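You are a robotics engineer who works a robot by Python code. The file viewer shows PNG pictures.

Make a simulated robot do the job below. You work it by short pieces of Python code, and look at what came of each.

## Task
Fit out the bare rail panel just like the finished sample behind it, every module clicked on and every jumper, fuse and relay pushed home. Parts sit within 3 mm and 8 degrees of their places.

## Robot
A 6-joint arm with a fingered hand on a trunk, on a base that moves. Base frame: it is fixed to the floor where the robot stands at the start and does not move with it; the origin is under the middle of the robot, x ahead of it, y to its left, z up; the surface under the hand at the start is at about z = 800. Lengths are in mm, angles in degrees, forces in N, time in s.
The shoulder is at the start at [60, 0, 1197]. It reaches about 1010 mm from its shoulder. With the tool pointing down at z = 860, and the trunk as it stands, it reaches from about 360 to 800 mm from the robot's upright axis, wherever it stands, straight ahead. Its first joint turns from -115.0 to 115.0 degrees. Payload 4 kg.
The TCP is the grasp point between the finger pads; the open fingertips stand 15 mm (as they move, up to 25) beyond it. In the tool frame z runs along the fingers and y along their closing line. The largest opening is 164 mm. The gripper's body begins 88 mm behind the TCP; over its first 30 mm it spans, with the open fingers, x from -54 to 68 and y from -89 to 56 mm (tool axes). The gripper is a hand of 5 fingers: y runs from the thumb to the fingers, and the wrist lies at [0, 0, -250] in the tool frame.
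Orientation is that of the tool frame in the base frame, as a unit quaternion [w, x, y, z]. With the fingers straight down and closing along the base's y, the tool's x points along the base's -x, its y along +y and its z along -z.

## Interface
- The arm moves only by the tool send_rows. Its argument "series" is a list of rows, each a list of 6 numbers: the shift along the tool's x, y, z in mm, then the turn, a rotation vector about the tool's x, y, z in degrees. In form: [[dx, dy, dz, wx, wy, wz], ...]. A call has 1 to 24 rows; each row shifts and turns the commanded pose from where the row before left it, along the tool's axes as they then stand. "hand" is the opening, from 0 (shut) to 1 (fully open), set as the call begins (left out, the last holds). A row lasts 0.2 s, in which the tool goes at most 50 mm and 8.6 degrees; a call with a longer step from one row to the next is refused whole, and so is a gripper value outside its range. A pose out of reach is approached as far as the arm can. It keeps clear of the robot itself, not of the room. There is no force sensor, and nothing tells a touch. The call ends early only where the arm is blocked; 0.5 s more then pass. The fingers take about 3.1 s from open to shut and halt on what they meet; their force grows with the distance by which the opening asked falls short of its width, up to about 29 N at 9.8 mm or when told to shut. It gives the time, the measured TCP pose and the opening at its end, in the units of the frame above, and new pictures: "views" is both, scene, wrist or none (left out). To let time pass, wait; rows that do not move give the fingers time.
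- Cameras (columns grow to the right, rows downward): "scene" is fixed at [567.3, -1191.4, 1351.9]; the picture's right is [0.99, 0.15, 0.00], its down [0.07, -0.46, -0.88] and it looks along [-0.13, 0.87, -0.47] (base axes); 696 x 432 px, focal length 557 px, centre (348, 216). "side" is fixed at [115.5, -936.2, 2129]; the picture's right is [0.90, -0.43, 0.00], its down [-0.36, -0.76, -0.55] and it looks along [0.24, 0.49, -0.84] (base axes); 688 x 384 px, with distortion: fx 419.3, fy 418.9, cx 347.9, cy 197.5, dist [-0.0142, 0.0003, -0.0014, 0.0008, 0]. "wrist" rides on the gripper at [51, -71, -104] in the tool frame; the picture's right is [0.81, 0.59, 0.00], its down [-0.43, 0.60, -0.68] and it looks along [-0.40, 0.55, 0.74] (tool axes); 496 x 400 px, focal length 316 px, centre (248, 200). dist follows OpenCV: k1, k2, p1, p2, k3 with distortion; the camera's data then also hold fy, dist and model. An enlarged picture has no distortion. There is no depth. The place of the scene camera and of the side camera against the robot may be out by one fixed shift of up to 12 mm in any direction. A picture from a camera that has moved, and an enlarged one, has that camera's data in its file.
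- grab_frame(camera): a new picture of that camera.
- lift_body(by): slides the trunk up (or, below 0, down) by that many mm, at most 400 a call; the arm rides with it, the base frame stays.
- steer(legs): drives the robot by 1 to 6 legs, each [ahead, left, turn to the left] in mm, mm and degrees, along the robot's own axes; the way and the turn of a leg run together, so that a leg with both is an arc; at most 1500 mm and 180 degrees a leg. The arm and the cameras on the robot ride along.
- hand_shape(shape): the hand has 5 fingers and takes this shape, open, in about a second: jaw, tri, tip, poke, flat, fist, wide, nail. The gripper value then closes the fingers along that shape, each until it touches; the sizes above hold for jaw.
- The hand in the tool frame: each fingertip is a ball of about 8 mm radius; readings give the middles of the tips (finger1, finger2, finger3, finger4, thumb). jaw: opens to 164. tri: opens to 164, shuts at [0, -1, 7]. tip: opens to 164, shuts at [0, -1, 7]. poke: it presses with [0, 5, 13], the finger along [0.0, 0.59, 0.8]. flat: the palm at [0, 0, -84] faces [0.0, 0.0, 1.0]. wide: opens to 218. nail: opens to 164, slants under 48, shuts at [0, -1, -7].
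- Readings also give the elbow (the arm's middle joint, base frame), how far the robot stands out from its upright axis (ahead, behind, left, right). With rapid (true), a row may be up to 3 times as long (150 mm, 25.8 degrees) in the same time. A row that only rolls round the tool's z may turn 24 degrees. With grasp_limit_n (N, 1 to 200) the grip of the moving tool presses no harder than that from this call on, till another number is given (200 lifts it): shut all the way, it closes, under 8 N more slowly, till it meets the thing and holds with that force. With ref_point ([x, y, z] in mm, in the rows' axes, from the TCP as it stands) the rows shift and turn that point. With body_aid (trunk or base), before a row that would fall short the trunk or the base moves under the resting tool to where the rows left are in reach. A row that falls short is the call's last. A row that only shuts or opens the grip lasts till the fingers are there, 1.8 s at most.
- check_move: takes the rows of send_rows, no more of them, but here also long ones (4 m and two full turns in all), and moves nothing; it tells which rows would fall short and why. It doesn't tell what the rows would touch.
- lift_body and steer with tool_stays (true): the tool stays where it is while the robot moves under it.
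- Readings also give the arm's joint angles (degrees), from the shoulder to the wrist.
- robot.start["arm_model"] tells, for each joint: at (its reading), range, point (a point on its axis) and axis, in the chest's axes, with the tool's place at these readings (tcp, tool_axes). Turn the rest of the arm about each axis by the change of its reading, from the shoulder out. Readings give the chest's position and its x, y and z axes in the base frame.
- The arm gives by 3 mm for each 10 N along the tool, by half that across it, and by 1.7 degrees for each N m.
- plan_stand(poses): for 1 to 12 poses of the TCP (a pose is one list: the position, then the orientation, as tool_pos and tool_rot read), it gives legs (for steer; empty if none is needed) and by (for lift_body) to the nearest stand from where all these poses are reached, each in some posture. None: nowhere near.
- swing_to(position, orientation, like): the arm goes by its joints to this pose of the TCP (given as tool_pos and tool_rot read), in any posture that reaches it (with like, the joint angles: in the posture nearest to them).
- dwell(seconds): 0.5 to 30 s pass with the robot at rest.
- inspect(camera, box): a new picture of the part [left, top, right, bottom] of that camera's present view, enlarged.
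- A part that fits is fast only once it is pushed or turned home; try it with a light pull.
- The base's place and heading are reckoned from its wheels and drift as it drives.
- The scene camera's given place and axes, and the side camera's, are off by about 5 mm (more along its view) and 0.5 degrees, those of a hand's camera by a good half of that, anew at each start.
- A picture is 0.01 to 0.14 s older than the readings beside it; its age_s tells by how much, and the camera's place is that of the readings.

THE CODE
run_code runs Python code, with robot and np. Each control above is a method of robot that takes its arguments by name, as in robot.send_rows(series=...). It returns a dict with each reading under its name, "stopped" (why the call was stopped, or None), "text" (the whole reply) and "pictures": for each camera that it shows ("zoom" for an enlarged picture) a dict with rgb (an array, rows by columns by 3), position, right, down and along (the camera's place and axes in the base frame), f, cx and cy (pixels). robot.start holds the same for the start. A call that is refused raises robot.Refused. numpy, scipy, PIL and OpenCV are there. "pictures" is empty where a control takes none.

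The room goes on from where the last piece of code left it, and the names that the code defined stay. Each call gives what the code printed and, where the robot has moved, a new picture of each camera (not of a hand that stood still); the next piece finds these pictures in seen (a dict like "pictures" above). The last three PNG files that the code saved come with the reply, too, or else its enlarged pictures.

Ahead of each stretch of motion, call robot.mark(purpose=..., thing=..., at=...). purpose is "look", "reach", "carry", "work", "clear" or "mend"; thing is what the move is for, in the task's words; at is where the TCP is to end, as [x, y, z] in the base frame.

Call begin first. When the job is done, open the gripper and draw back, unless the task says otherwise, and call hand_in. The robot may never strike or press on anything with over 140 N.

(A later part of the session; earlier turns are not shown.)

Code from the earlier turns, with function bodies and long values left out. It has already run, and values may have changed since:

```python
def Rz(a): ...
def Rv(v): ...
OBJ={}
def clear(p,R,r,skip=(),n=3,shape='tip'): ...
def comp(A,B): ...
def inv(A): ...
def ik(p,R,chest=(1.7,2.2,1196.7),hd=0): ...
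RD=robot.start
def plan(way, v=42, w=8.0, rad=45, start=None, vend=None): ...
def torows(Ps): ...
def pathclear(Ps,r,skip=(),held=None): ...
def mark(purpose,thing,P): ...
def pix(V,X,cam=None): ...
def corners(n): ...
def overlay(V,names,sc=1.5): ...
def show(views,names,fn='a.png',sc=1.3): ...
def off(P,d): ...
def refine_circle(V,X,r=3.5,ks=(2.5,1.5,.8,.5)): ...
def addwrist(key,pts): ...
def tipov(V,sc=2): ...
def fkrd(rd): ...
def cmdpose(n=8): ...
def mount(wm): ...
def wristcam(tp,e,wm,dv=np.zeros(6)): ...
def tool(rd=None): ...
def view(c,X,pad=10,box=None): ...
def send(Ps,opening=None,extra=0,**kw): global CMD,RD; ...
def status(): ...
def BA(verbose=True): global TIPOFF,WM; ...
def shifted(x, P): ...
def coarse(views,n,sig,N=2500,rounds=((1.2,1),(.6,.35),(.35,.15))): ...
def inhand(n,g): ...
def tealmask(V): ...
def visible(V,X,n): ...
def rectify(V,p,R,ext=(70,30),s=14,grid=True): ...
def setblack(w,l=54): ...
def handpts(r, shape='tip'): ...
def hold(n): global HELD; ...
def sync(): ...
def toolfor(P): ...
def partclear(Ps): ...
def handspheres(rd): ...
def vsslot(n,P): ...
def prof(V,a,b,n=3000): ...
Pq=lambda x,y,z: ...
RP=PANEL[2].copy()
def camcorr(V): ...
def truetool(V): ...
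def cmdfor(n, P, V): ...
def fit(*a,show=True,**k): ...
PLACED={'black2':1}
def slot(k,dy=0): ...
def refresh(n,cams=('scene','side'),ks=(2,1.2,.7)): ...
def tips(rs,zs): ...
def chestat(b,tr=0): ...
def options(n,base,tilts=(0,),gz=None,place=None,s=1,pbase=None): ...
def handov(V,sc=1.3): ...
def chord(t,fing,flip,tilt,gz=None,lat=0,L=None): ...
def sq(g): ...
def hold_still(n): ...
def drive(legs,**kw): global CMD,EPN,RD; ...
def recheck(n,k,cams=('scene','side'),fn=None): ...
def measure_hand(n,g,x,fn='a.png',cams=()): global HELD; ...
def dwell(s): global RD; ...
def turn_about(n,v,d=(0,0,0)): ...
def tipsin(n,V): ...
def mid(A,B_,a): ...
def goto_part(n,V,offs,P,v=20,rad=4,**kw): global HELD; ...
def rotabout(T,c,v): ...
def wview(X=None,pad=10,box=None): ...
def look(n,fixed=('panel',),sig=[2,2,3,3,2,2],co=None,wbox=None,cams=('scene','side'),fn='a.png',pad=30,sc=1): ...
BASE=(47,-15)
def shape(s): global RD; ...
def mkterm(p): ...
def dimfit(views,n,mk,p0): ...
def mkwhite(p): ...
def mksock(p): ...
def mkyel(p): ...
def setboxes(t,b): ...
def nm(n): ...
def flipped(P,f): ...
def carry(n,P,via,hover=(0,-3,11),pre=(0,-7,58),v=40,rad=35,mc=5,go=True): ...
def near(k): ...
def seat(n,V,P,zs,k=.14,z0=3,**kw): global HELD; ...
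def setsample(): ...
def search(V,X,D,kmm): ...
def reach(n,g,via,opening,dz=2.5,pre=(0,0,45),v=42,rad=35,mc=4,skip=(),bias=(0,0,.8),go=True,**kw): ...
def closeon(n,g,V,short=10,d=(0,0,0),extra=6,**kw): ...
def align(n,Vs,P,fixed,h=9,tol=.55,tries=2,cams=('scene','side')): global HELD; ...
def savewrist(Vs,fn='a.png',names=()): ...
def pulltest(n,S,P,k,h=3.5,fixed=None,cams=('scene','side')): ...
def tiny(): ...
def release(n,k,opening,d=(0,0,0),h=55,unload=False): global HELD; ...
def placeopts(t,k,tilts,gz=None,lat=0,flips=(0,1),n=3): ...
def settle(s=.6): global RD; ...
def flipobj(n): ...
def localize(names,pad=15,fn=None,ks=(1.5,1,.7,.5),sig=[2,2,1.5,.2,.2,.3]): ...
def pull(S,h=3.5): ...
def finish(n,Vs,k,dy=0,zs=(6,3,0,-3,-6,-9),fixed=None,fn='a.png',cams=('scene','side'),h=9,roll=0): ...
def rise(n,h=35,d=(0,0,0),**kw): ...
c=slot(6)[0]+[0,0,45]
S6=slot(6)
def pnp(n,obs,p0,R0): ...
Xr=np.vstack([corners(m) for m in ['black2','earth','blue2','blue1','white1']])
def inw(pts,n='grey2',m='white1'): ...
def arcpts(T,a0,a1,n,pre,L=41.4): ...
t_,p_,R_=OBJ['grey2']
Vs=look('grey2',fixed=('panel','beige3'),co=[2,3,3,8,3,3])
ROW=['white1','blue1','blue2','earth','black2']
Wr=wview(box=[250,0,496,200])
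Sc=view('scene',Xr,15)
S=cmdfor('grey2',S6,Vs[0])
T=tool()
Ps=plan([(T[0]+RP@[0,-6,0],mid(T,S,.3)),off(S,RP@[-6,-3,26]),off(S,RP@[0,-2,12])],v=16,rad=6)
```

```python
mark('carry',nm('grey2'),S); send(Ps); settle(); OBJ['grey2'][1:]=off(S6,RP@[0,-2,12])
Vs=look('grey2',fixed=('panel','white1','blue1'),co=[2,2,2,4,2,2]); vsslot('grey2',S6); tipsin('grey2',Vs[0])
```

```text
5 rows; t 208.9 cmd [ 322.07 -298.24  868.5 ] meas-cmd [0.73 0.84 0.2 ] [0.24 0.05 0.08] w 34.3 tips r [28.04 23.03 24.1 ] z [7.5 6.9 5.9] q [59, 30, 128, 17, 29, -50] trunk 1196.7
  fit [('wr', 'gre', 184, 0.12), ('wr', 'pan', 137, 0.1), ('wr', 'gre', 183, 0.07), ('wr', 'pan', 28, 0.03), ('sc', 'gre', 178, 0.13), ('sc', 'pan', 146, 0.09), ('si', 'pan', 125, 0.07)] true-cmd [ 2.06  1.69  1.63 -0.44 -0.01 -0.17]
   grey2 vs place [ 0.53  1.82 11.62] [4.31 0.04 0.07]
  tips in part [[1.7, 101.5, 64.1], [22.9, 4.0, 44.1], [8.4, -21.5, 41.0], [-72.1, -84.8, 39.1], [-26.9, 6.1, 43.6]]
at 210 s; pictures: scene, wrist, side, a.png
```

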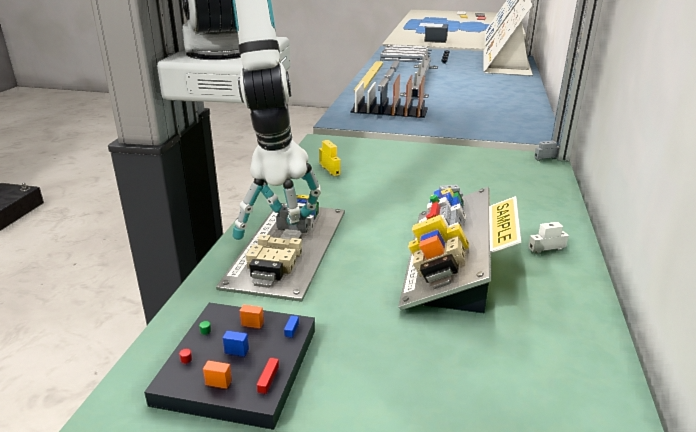

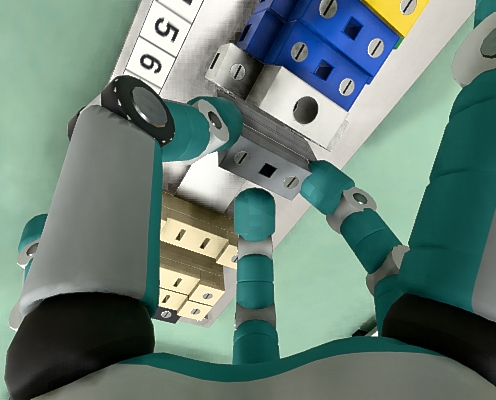

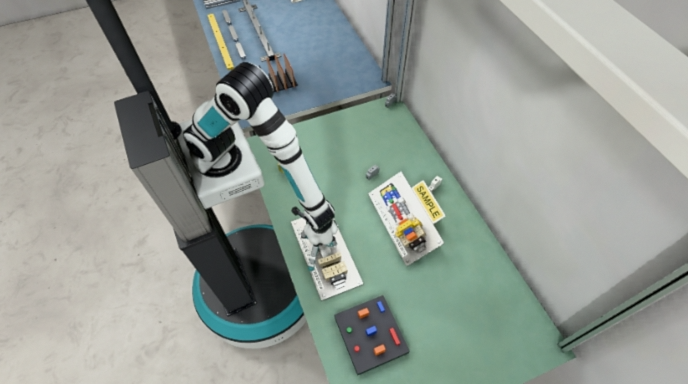

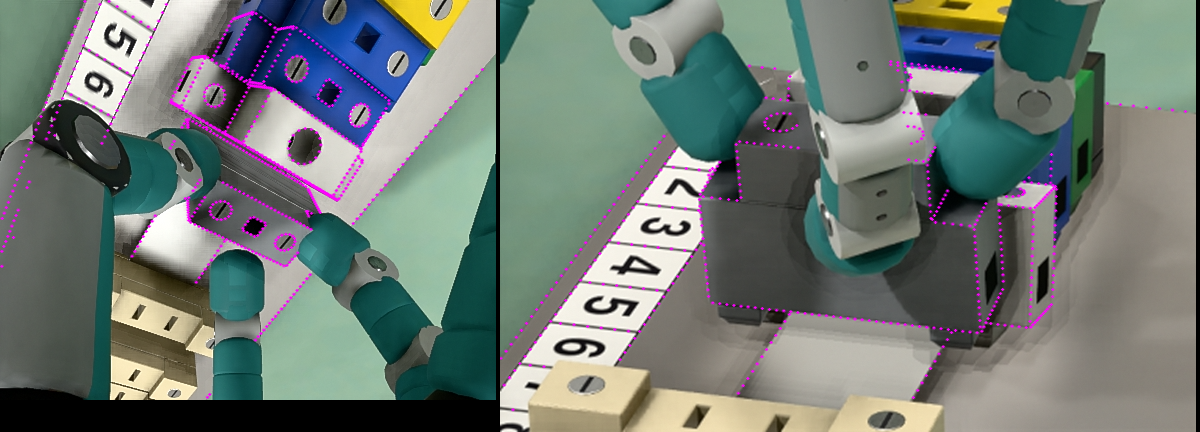

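```python
fx=('panel','white1','blue1')
S,Vs,p,e=finish('grey2',Vs,6,dy=-0.3,fixed=fx,zs=(6,3,0,-3,-6,-8))
```

```text
2 rows; t 210.1 cmd [ 321.59 -296.52  866.27] meas-cmd [0.91 0.52 1.03] [0.12 0.16 0.05] w 34.3 tips r [28.04 23.03 24.1 ] z [7.5 6.9 5.9] q [57, 29, 131, 15, 24, -47] trunk 1196.4
  fit [('wr', 'gre', 155, 0.14), ('wr', 'pan', 132, 0.08), ('wr', 'gre', 154, 0.06), ('sc', 'gre', 189, 0.1), ('sc', 'pan', 143, 0.11), ('si', 'pan', 121, 0.18)] true-cmd [ 2.96  1.46  1.42  0.01 -0.03  0.14]
   grey2 vs place [0.81 1.71 8.7 ] [ 2.28 -0.04  0.35]
Traceback (most recent call last):
  File "code127", line 2, in <module>
    S,Vs,p,e=finish('grey2',Vs,6,dy=-0.3,fixed=fx,zs=(6,3,0,-3,-6,-8))
             ~~~~~~^^^^^^^^^^^^^^^^^^^^^^^^^^^^^^^^^^^^^^^^^^^^^^^^^^^
  File "code108", line 3, in finish
    Vs,p,e=align(n,Vs,P,fixed,tries=1,cams=cams,h=h); assert max(abs(p[:2]))<1.6 and max(abs(e))<2.5 and abs(p[2]-h)<2
                                                             ^^^^^^^^^^^^^^^^^^^^^^^^^^^^^^^^^^^^^^^^^^^^^^^^^^^^^^^^^
AssertionError
at 210 s; pictures: scene, wrist, side, 721_zoom.png, 722_zoom.png, 723_zoom.png
```

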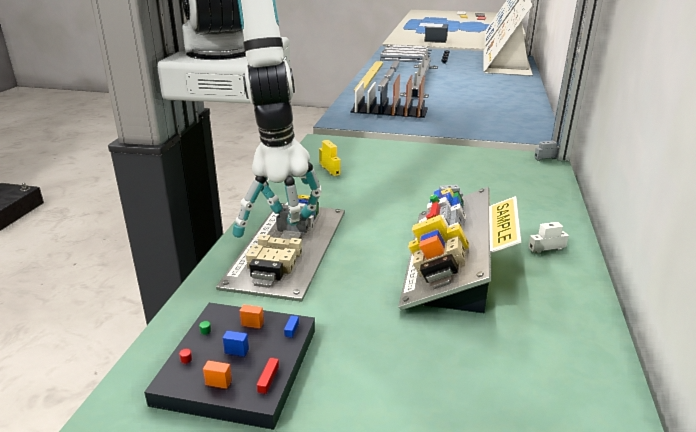

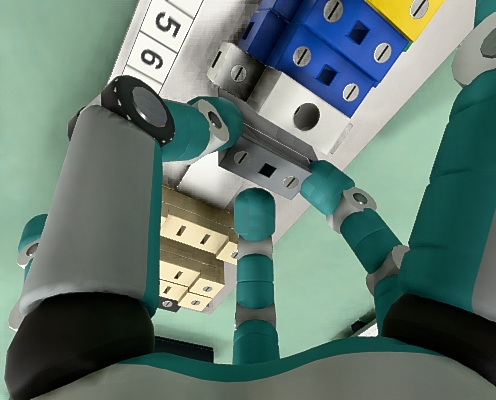

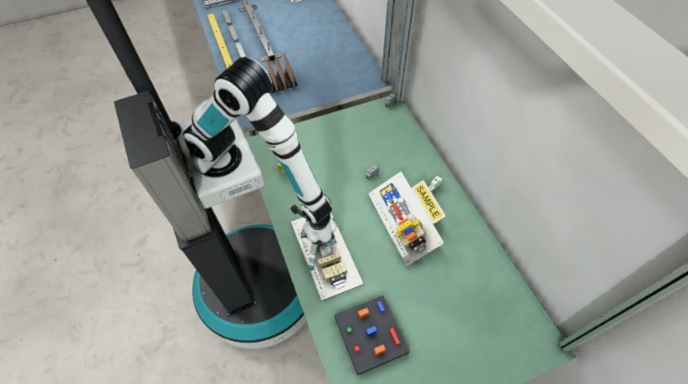

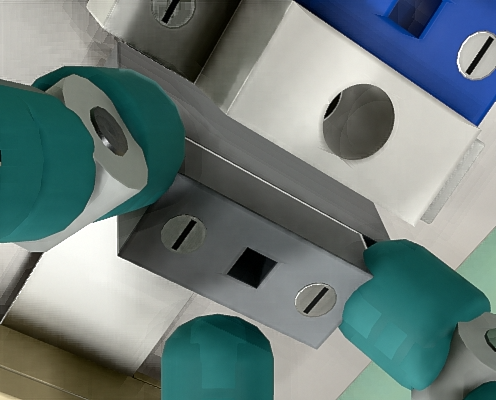

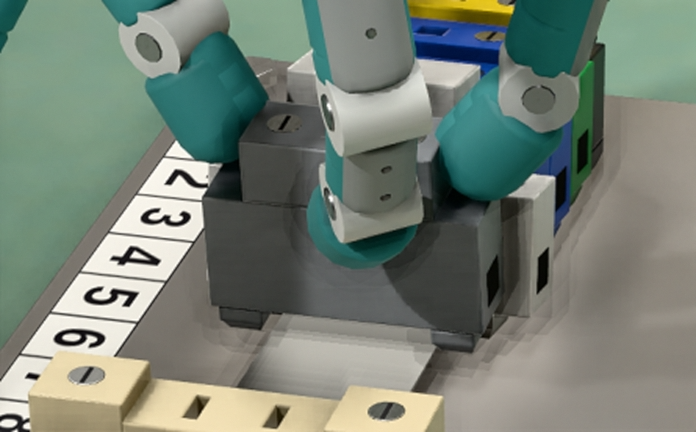

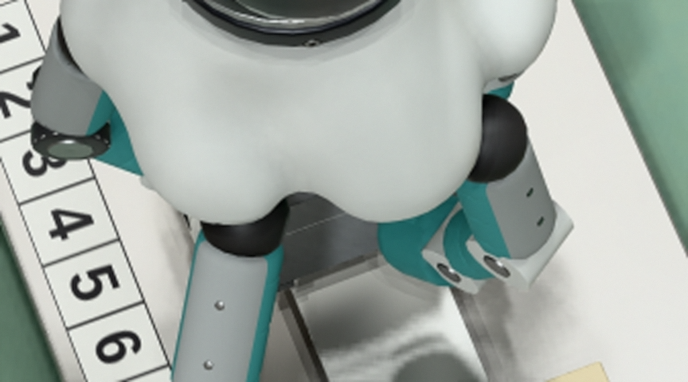

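```python
T=tool(); D=np.array([-.8,-2.6,-5.4]); mark('work',nm('grey2'),off(T,RP@D)); send([T,off(T,RP@[-.8,-2.5,-1.5]),off(T,RP@D)]); OBJ['grey2'][1]=OBJ['grey2'][1]+RP@(D+[0,.7,0])
Vs=look('grey2',fixed=fx,co=[1,1.5,1.5,2.5,1,1]); p,e=vsslot('grey2',S6); tipsin('grey2',Vs[0])
```

```text
2 rows; t 210.9 cmd [ 320.63 -299.07  860.87] meas-cmd [1.17 0.07 1.53] [ 0.24 -0.04  0.04] w 34.7 tips r [28.73 23.03 23.3 ] z [7.8 6.9 5.9] q [58, 30, 131, 16, 23, -48] trunk 1196.5
  fit [('wr', 'gre', 159, 0.14), ('wr', 'pan', 119, 0.07), ('wr', 'gre', 163, 0.07), ('sc', 'gre', 188, 0.1), ('sc', 'pan', 128, 0.12), ('si', 'pan', 105, 0.13)] true-cmd [ 2.39  0.86  1.97  0.12 -0.02  0.14]
   grey2 vs place [-0.03  0.95  4.94] [ 6.06 -0.16  0.41]
  tips in part [[1.6, 103.0, 53.5], [23.1, 4.8, 42.6], [8.0, -21.7, 42.3], [-72.6, -84.7, 46.8], [-26.3, 6.3, 42.4]]
at 211 s; pictures: scene, wrist, side, a.png
```

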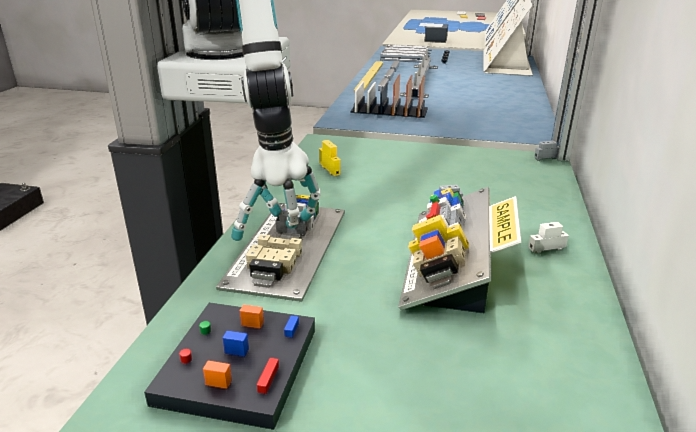

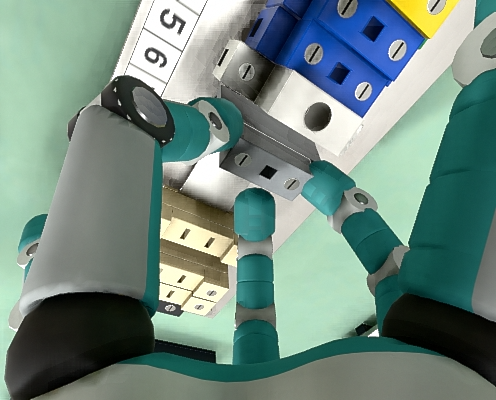

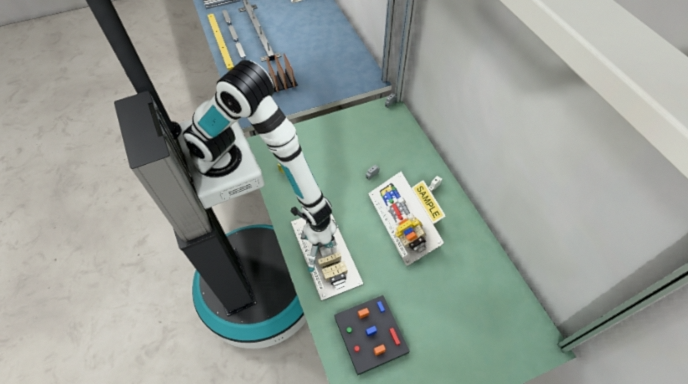

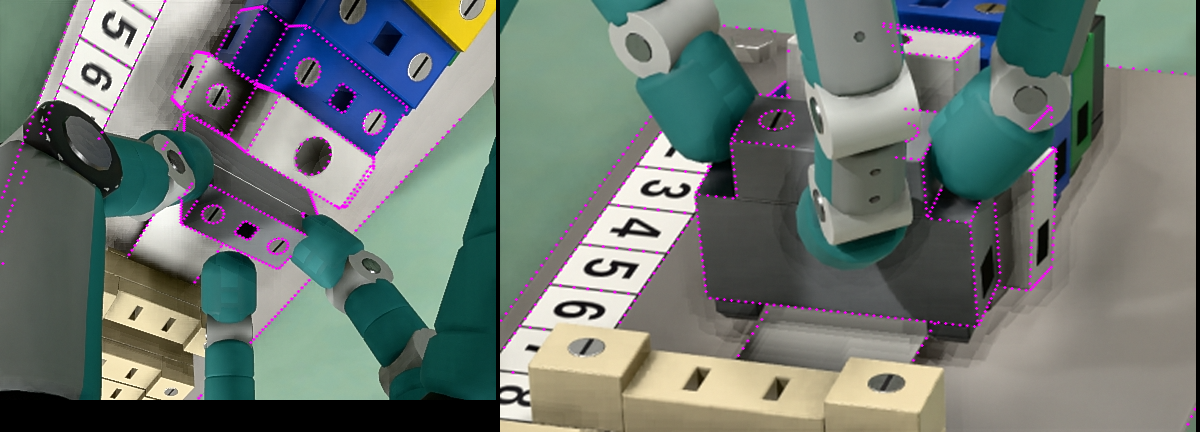

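```python
T=tool(); Ds=[(0,1.8,-.8),(0,3.6,-2.5),(0,4.4,-5.5),(0,4.7,-8.5),(0,5,-11),(0,5.2,-13)]
mark('work',nm('grey2'),off(T,RP@Ds[-1])); send([T]+[off(T,RP@np.array(d,float)) for d in Ds]); S=off(T,RP@[0,4.4,-3.6])
OBJ['grey2'][1:]=[S6[0]+RP@[0,.5,.8],S6[1].copy()]
Vs=look('grey2',fixed=('panel',),co=[1,1.5,2,3,2,2]); p,e=vsslot('grey2',S6); tipsin('grey2',Vs[0])
```

```text
6 rows; t 212.4 cmd [ 320.95 -293.88  847.87] meas-cmd [-0.55 -0.72  7.53] [ 0.08 -0.43  0.17] w 36.4 tips r [30.58 16.88 21.1 ] z [6.9 2.9 3.4] q [58, 31, 131, 18, 22, -50] trunk 1197.0
  fit [('wr', 'gre', 111, 0.2), ('wr', 'pan', 130, 0.09), ('wr', 'gre', 117, 0.09), ('wr', 'pan', 26, 0.07), ('sc', 'gre', 186, 0.1), ('sc', 'pan', 128, 0.11), ('si', 'pan', 116, 0.07)] true-cmd [ 1.21  0.25  8.51  0.04 -0.59  0.32]
   grey2 vs place [-0.03  0.54  0.  ] [0.21 0.09 0.02]
  tips in part [[-1.7, 92.0, 54.3], [24.1, 3.3, 42.5], [3.1, -16.5, 42.9], [-63.9, -74.2, 28.9], [-25.9, 5.1, 43.4]]
at 212 s; pictures: scene, wrist, side, a.png
```

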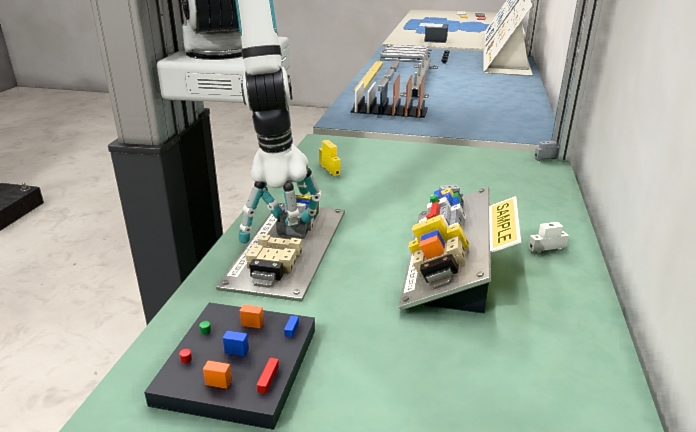

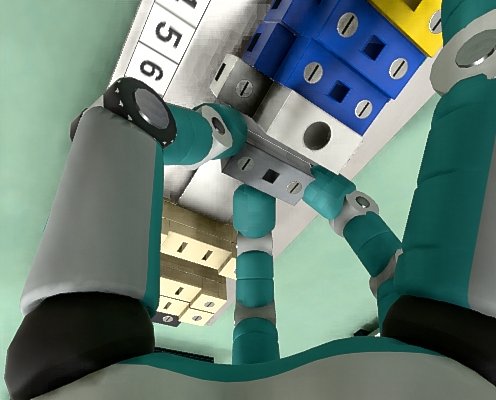

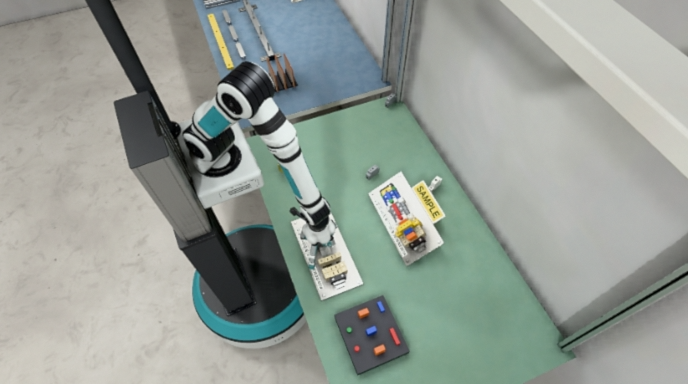

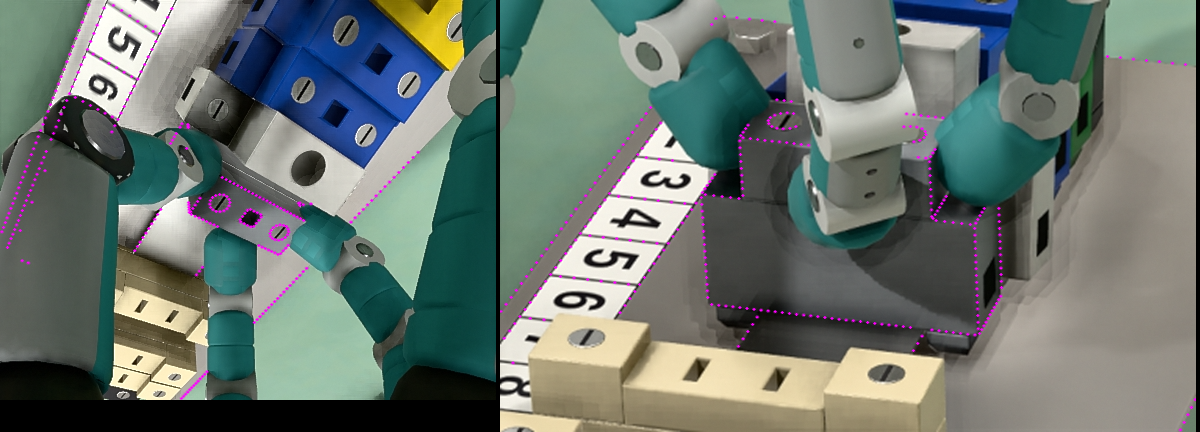

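```python
T=tool(); E=off(T,RP@[0,-.9,9]); send([T,off(T,RP@[0,-.5,5]),E])
Vs=look('grey2',fixed=('panel',),co=[1,1,2,2,2,1],fn=None); p,e=vsslot('grey2',S6); tipsin('grey2',Vs[0])
if abs(p[2])<.9: release('grey2',6,54)
tiny()
```

```text
2 rows; t 213.3 cmd [ 320.89 -294.78  856.87] meas-cmd [-0.09  0.48 -0.77] [0.21 0.21 0.22] w 34.5 tips r [30.78 16.88 20.8 ] z [7.5 2.9 5.2] q [57, 30, 131, 16, 22, -49] trunk 1196.8
  fit [('wr', 'gre', 109, 0.17), ('wr', 'pan', 116, 0.07), ('wr', 'gre', 115, 0.09), ('sc', 'gre', 178, 0.11), ('sc', 'pan', 127, 0.12), ('si', 'pan', 106, 0.13)] true-cmd [ 1.14  1.02  0.85  0.04 -0.07  0.19]
   grey2 vs place [-0.03  0.46 -0.03] [ 0.25 -0.13 -0.16]
  tips in part [[-1.6, 91.9, 55.5], [24.3, 3.7, 43.0], [3.1, -16.5, 44.2], [-64.0, -74.3, 31.2], [-25.6, 4.9, 43.2]]
3 rows; t 215.2 cmd [ 320.89 -294.78  856.87] meas-cmd [-0.09  0.78 -0.87] [ 0.13  0.16 -0.04] w 54.2 tips r [35.16 34.6  34.8 ] z [6.9 7.2 5.9] q [57, 30, 131, 16, 22, -48] trunk 1197.1
at 215 s; pictures: scene, wrist, side, z.png
```

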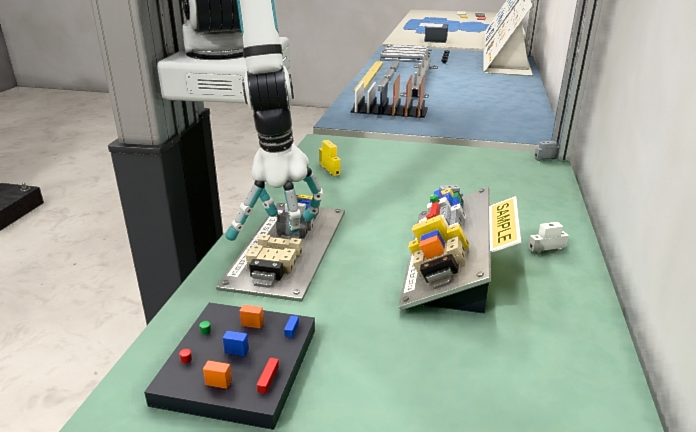

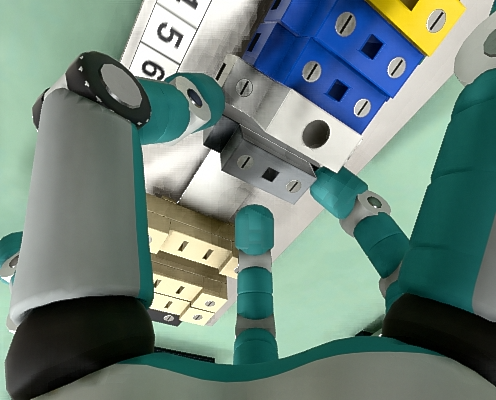

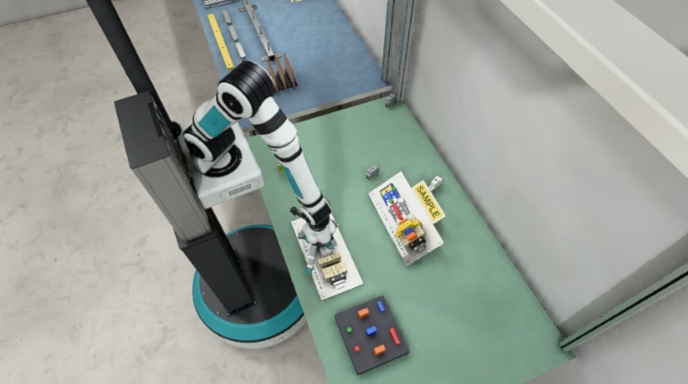

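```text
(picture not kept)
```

```python
T=tool(); Rth=Rz(-10)@T[1]; TH=np.array([0,-35.,6.5])
def s6(v): return S6[0]+RP@np.array(v,float)
def thp(v,R=None,bias=(1.5,1.2,1.2)):
    R=Rth if R is None else R; return s6(v)-R@TH-np.array(bias),R
for v in [(0,101,49),(0,90,49),(0,115,31),(0,108,31)]:
    Q=thp(v,bias=(0,0,0)); print(v,clear(*Q,35,n=4),ik(*Q,chestat(BASE)))
Ps=plan([off(T,[0,0,42]),(thp((0,104,88))),thp((0,102,49))],v=30,rad=14)
print(len(Ps),pathclear(Ps[1:],35)); print([ik(*Q,chestat(BASE)) for Q in Ps[::2]])
```

```text
(0, 101, 49) [(5.0, 'earth', 'tht'), (9.8, 'blue2', 'f3t'), (11.6, 'blue1', 'f3t'), (12.0, 'black2', 'tht')] (array([ 44.,  27., 140.,  26.,  17., -35.]), 0.0)
(0, 90, 49) [(-4.3, 'earth', 'tht'), (9.4, 'earth', 'tht'), (9.4, 'white1', 'f3t'), (10.3, 'blue1', 'f3t')] (array([ 45.,  27., 138.,  25.,  18., -35.]), 0.0)
(0, 115, 31) [(5.0, 'black2', 'tht'), (5.5, 'blue2', 'f3t'), (6.0, 'earth', 'f3t'), (7.2, 'stopF', 'tht')] (array([ 42.,  29., 140.,  33.,  14., -40.]), 0.0)
(0, 108, 31) [(-1.5, 'black2', 'tht'), (5.4, 'stopF', 'tht'), (5.5, 'blue2', 'f3t'), (6.9, 'blue1', 'f3t')] (array([ 43.,  30., 139.,  32.,  14., -40.]), 0.0)
9 [(4.4, 'earth', 'tht', 7), (8.0, 'blue2', 'f3t', 7), (8.9, 'white1', 'f2t', 1), (9.8, 'blue1', 'f3t', 7)]
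[(array([ 57.,  31., 132.,  17.,  22., -49.]), 0.0), (array([ 57.,  26., 133.,  14.,  26., -46.]), 0.0), (array([ 51.,  21., 138.,  17.,  25., -37.]), 0.0), (array([ 44.,  22., 141.,  22.,  20., -30.]), 0.0), (array([ 44.,  27., 140.,  27.,  17., -35.]), 0.0)]
at 215 s; pictures: none, as the robot has not moved
```

```python
print([j['range'] for j in robot.start['arm_model']['joints']] if 'joints' in robot.start['arm_model'] else robot.start['arm_model'])
r=robot.check_move(series=torows(Ps+[thp((0,116,48)),thp((0,116,31))])); print(r['text'])
```

```text
{'at': [2.41, 14.33, 0.0, 116.07, -0.01, 49.6, -92.41], 'range': [[-112.0, 112.0], [-18.0, 155.0], [0.0, 0.0], [2.0, 147.0], [-164.0, 164.0], [-81.0, 81.0], [-172.0, 172.0]], 'point': [[58.7, -0.8, -99.6], [58.6, -0.9, 0.4], [84.6, -2.1, 103.0], [183.2, -6.4, 332.7], [306.9, -11.6, 278.6], [516.2, -20.3, 100.7], [516.3, -20.2, 30.7]], 'axis': [[0.0012, 0.0008, -1.0], [0.0421, 0.9991, 0.0008], [0.0, 0.0, 0.0], [0.0421, 0.9991, 0.0008], [0.7616, -0.0316, -0.6472], [0.0421, 0.9991, 0.0007], [0.0011, 0.0007, -1.0]], 'slides': [False, False, False, False, False, False, False], 'tcp': [516.5, -20.1, -149.3], 'tool_axes': [[-1.0, -0.0001, -0.0011], [-0.0001, 1.0, 0.0007], [0.0011, 0.0007, -1.0]]}
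every row is in reach
fingertips at the last pose, as now bent (base frame): [[395.0, -87.0, 870.0], [398.0, -196.0, 841.0], [375.0, -229.0, 836.0], [269.0, -271.0, 841.0], [334.0, -177.0, 839.0]]
at 215 s; pictures: scene, wrist, side
```

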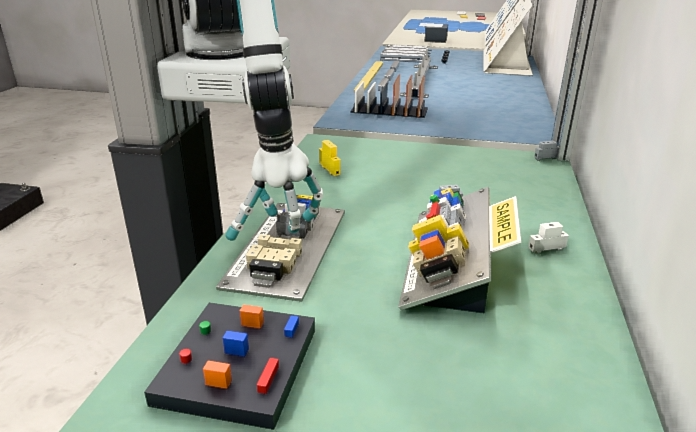

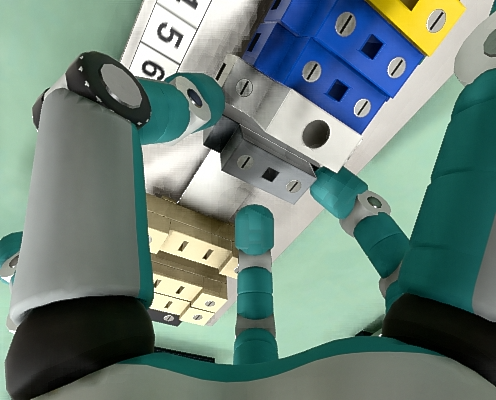

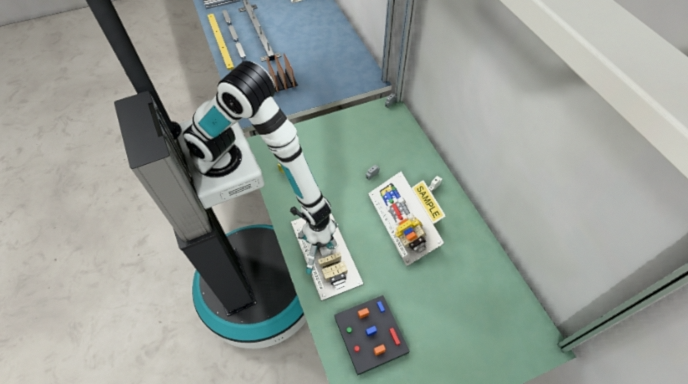

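```python
def lagged(Ps,tau=.2):
    out=[Ps[0]]; cur=Ps[0]; seq=list(Ps)+[Ps[-1]]*3; a=1-np.exp(-.025/tau)
    for i in range(len(seq)-1):
        for k in range(1,9):
            f=k/8; tgt=(seq[i][0]*(1-f)+seq[i+1][0]*f,mid(seq[i],seq[i+1],f)); cur=(cur[0]*(1-a)+tgt[0]*a,mid(cur,tgt,a))
            if k%4==0: out.append(cur)
    return out
Ps=plan([off(T,[0,0,52]),(thp((0,110,98))),thp((0,103,49))],v=30,rad=14)
c=pathclear(lagged(Ps)[2:],35); print(len(Ps),c); assert c[0][0]>2.5
mark('mend','earth terminal',Ps[-1]); send(Ps); settle()
def rowlook(names=ROW,fixed=('panel',),co=[.7,1.5,1,3,1,1.5],fn='a.png',sc=1.1):
    X=np.vstack([corners(m) for m in names]); W=wview(box=[0,0,496,400]); fit([W],{},list(fixed),camsig=[2,2,2.5,.3,.3,.3],ks=(3.5,3,2,1.2,.7),show=False)
    Wz=wview(X,8); Wz['cam']=W['cam']; Vs=[Wz,view('scene',X,15),view('side',X,15)]
    if co is not None:
        for m in names: coarse(Vs,m,co,N=2000)
    fit([W]+Vs,{m:[.7,2,1,3,1,1.5] for m in names},list(fixed),camsig=[1,1,1,.2,.2,.2],ks=(1.,.7,.5),show=False)
    for m in names: vsslot(m,slot(PLACED[m]))
    Tt=truetool(W); print('  true-cmd',camcorr(W),'thumb',((Tt[0]+Tt[1]@RD['fingertips'][4]-S6[0])@RP).round(1))
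    if fn: show([W,Vs[1]],list(names)+['panel'],fn,sc)
    return W
W=rowlook(ROW+['grey2'],fixed=('panel','beige3'),co=None)
```

```text
10 [(0.0, 'grey2', 'f2t', 1), (5.5, 'earth', 'tht', 21), (5.5, 'white1', 'f2t', 1), (8.3, 'blue2', 'f3t', 22)]
Traceback (most recent call last):
  File "code133", line 9, in <module>
    c=pathclear(lagged(Ps)[2:],35); print(len(Ps),c); assert c[0][0]>2.5
                                                             ^^^^^^^^^^^
AssertionError
at 215 s; pictures: none, as the robot has not moved
```

```python
c=pathclear(lagged(Ps)[6:],35); print(len(Ps),c); assert c[0][0]>2.5
mark('mend','earth terminal',Ps[-1]); send(Ps); settle()
def rowlook(names=ROW,fixed=('panel',),co=[.7,1.5,1,3,1,1.5],fn='a.png',sc=1.1):
    X=np.vstack([corners(m) for m in names]); W=wview(box=[0,0,496,400]); fit([W],{},list(fixed),camsig=[2,2,2.5,.3,.3,.3],ks=(3.5,3,2,1.2,.7),show=False)
    Wz=wview(X,8); Wz['cam']=W['cam']; Vs=[Wz,view('scene',X,15),view('side',X,15)]
    if co is not None:
        for m in names: coarse(Vs,m,co,N=2000)
    fit([W]+Vs,{m:[.7,2,1,3,1,1.5] for m in names},list(fixed),camsig=[1,1,1,.2,.2,.2],ks=(1.,.7,.5),show=False)
    for m in names: vsslot(m,slot(PLACED[m]))
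    Tt=truetool(W); print('  true-cmd',camcorr(W),'thumb',((Tt[0]+Tt[1]@RD['fingertips'][4]-S6[0])@RP).round(1))
    if fn: show([W,Vs[1]],list(names)+['panel'],fn,sc)
    return W
W=rowlook(ROW+['grey2'],fixed=('panel','beige3'),co=None)
```

```text
10 [(5.5, 'earth', 'tht', 17), (8.3, 'blue2', 'f3t', 18), (10.2, 'blue1', 'f3t', 18), (11.4, 'black2', 'tht', 18)]
9 rows; t 217.4 cmd [ 361.62 -210.58  863.55] meas-cmd [ 0.18 -0.82 -2.45] [-0.23  0.35  0.06] w 54.2 tips r [35.16 34.6  34.8 ] z [6.9 7.2 5.9] q [44, 27, 139, 26, 16, -35] trunk 1197.1
   white1 vs place [-0.15 -0.82  1.82] [-11.03   0.02  -0.54]
   blue1 vs place [ 0.11 -1.53  1.78] [-11.27  -0.21  -0.06]
   blue2 vs place [-0.03 -0.52  1.58] [-9.43 -0.12 -0.37]
   earth vs place [-0.07 -1.21  1.49] [-9.65  0.18  0.07]
   black2 vs place [-0.33 -1.96  1.58] [-9.18  1.    1.27]
   grey2 vs place [-0.02  0.62 -0.07] [ 0.74 -0.08 -0.21]
  true-cmd [ 0.78  0.51 -0.88 -0.11 -0.09  0.22] thumb [ -0.5 102.2  47.5]
at 218 s; pictures: scene, wrist, side, a.png
```

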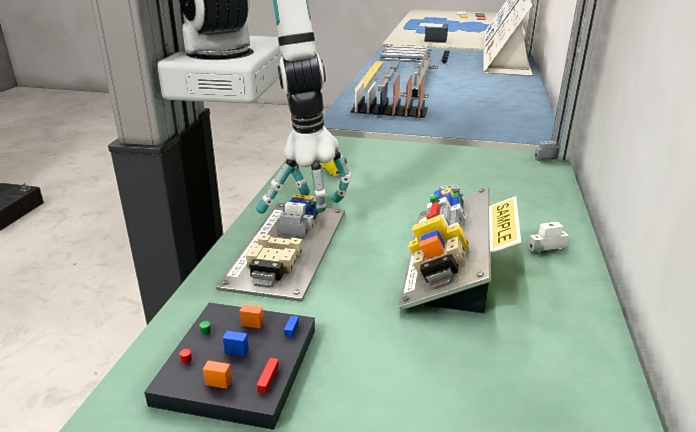

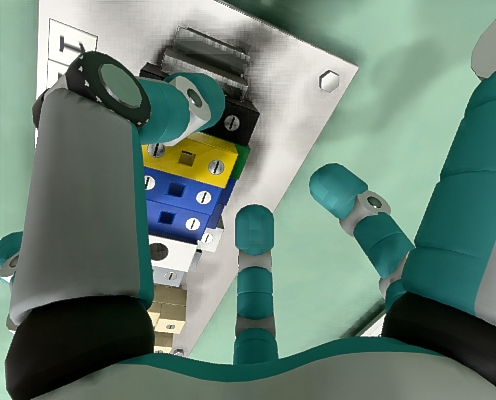

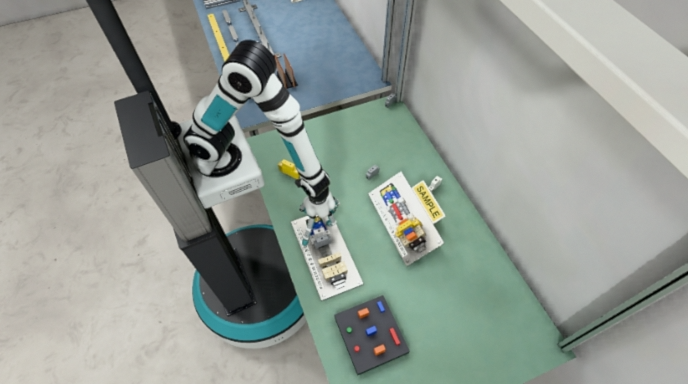

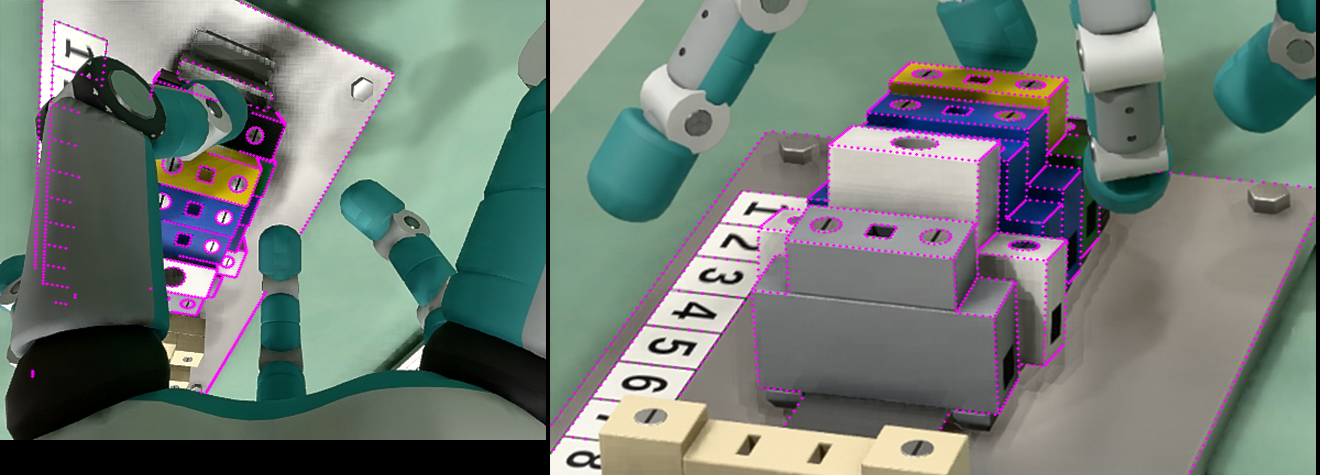

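```python
T=tool(); Ds=[(1,-4,0),(1,-8,0),(1,-11,-.3),(1,-13,-.6)]; mark('mend','earth terminal',off(T,RP@Ds[-1])); send([T]+[off(T,RP@np.array(d,float)) for d in Ds])
for m,r in [('white1',-3),('blue1',-2.5),('blue2',-2),('earth',-1)]:
    P=slot(PLACED[m]); OBJ[m][1:]=[P[0]+RP@[0,0,.4],P[1]@Rv([r,0,0])]
W=rowlook(ROW+['grey2'],fixed=('panel','beige3'),co=[.5,1,.7,3,.7,1])
```

```text
4 rows; t 219.1 cmd [ 361.84 -223.62  862.95] meas-cmd [-0.24  0.22 -2.55] [-0.33  0.3  -0.1 ] w 54.0 tips r [35.16 34.6  35.  ] z [6.9 7.2 7.3] q [45, 27, 138, 24, 17, -34] trunk 1196.2
   white1 vs place [-0.   -0.58  1.69] [-7.18 -0.09 -0.42]
   blue1 vs place [ 0.23 -1.77  1.7 ] [-7.73 -0.32  0.34]
   blue2 vs place [ 0.01 -0.31  1.56] [-5.22 -0.16 -0.43]
   earth vs place [-0.05 -1.19  1.43] [-5.4   0.18  0.12]
   black2 vs place [ 0.15 -1.74  1.29] [-9.87 -0.68  0.14]
   grey2 vs place [-0.    1.18 -0.17] [ 1.37 -0.11 -0.3 ]
  true-cmd [ 0.76  1.82 -0.29 -0.06 -0.06  0.16] thumb [ 0.4 90.8 46.1]
at 219 s; pictures: scene, wrist, side, a.png
```

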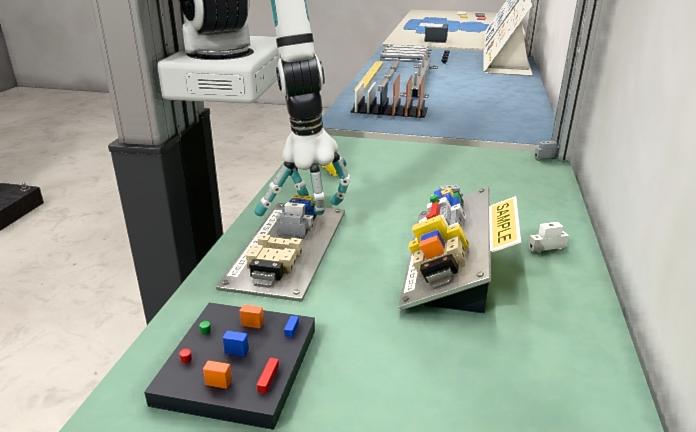

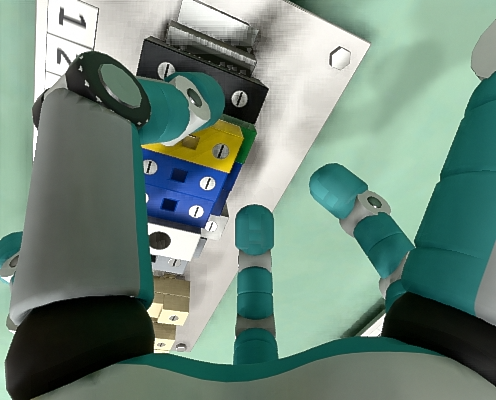

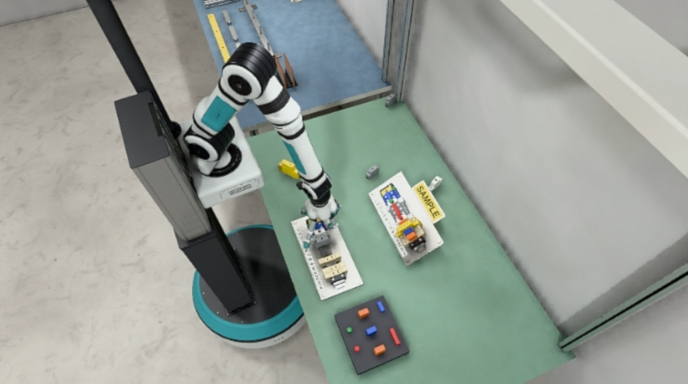

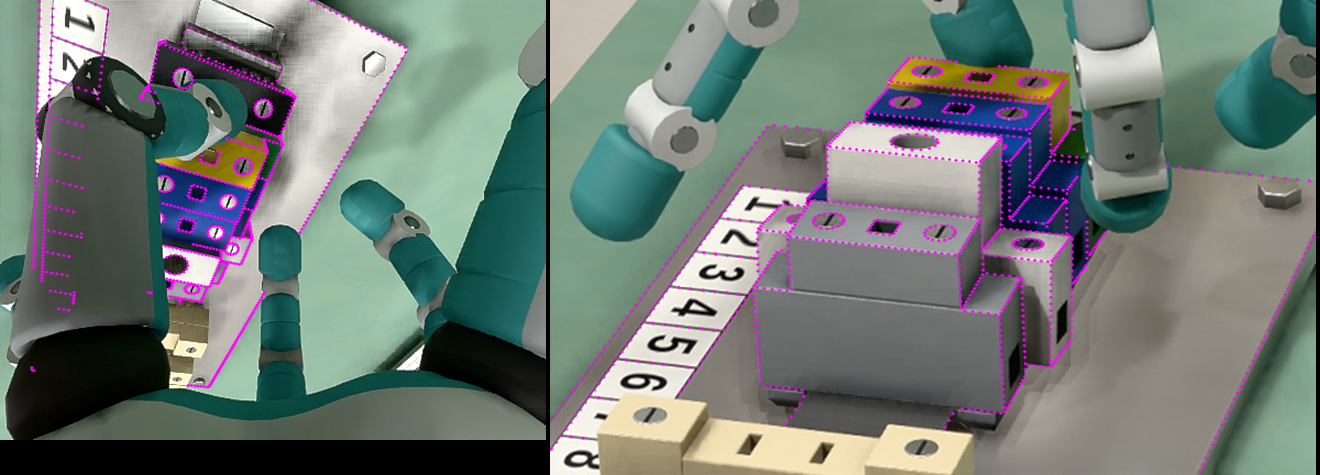

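```python
bias=np.array([0.8,1.2,-.5]); Bt=lambda v: thp(v,bias=bias)
T=tool(); print('cmd thumb now',((T[0]+bias+Rth@TH-S6[0])@RP).round(1))
mark('mend','earth terminal',off(T,RP@[0,-4.4,0])); send([T,off(T,RP@[0,-2.5,0]),off(T,RP@[0,-4.4,0]),off(T,RP@[0,-4.4,0])])
for m,r in [('white1',-2),('blue1',-1.5),('blue2',-1),('earth',0)]:
    P=slot(PLACED[m]); OBJ[m][1:]=[P[0]+RP@[0,-.7,1.3],P[1]@Rv([r,0,0])]
W=rowlook(ROW+['grey2'],fixed=('panel','beige3'),co=[.5,1,.7,2.5,.7,1])
```

```text
cmd thumb now [ 0.3 90.  46.7]
3 rows; t 219.9 cmd [ 361.57 -228.01  862.95] meas-cmd [ 0.63  1.11 -1.35] [-0.12  0.16 -0.2 ] w 53.2 tips r [35.16 34.6  35.7 ] z [6.9 7.2 6.6] q [46, 27, 137, 24, 18, -34] trunk 1196.2
   white1 vs place [ 0.01 -0.52  1.75] [-3.57 -0.14 -0.28]
   blue1 vs place [ 0.23 -1.63  1.59] [-3.82 -0.37  0.38]
   blue2 vs place [ 0.05 -0.99  1.59] [-2.39 -0.22 -0.38]
   earth vs place [-0.08 -1.23  1.38] [-1.58  0.13  0.01]
   black2 vs place [ 0.25 -1.77  1.35] [-9.66 -0.93  0.33]
   grey2 vs place [-0.    1.09 -0.2 ] [ 1.33 -0.06 -0.59]
  true-cmd [ 0.88  2.63  0.82 -0.04 -0.08  0.1 ] thumb [-0.2 87.5 47.9]
at 220 s; pictures: scene, wrist, side, a.png
```

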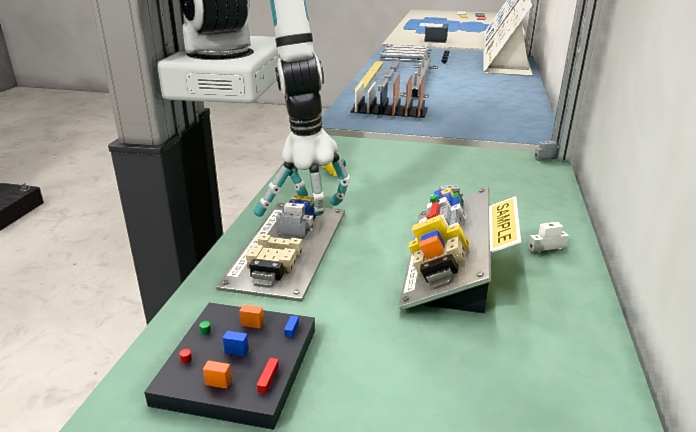

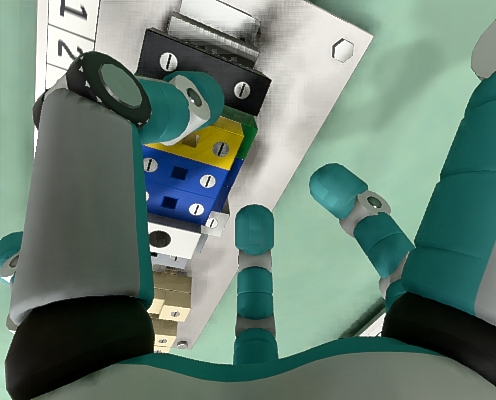

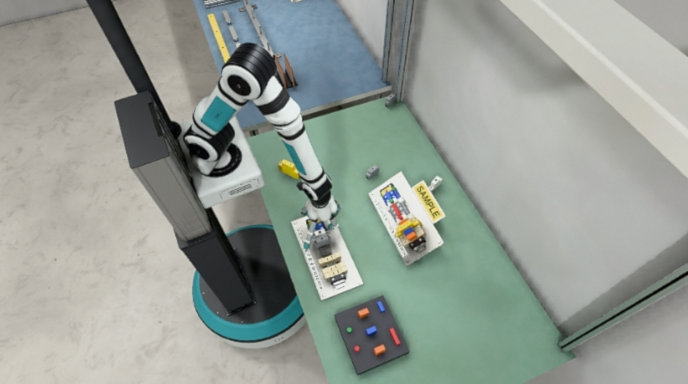

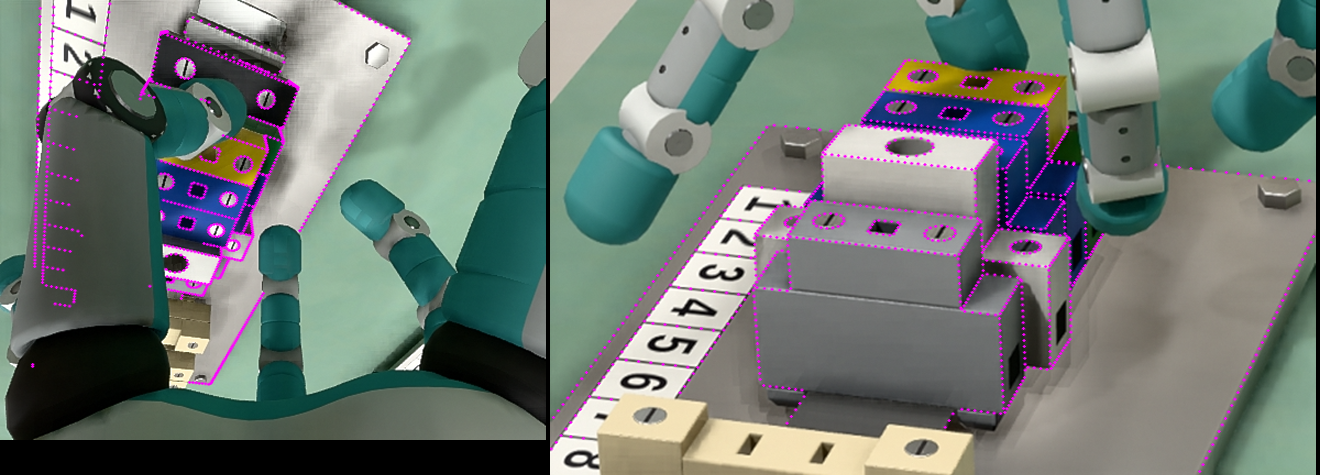

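```python
Ps=[tool()]+[Bt(v) for v in [(0,94,46),(0,95,41),(0,94.5,37),(0,92.5,34),(0,90.5,31.5)]]; mark('mend',nm('black2'),Ps[-1]); send(Ps)
P=slot(1); OBJ['black2'][1:]=[P[0]+RP@[0,-1,.3],P[1]@Rv([-2,0,0])]
W=rowlook(['black2','earth'],fixed=('panel','grey2'),co=[.5,1,.7,3,.7,1]); print(RD['fingertips'])
```

```text
5 rows; t 221.4 cmd [ 361.57 -223.06  847.75] meas-cmd [-3.67  1.76  3.45] [ 0.17  0.82 -0.05] w 54.4 tips r [35.16 34.6  32.5 ] z [6.9 7.2 5.9] q [45, 29, 137, 25, 16, -35] trunk 1196.9
   black2 vs place [ 0.05 -1.58 -0.29] [-1.16 -0.79  0.29]
   earth vs place [-0.16 -1.2   1.3 ] [-1.57  0.06 -0.17]
  true-cmd [-0.75  2.03  4.92 -0.    0.43  0.17] thumb [ 0.4 89.7 37.7]
[[113.0, -36.3, -11.0], [21.0, 28.2, 6.9], [-20.6, 27.8, 7.2], [-113.5, -36.6, -9.7], [-0.1, -32.5, 5.9]]
at 221 s; pictures: scene, wrist, side, a.png
```

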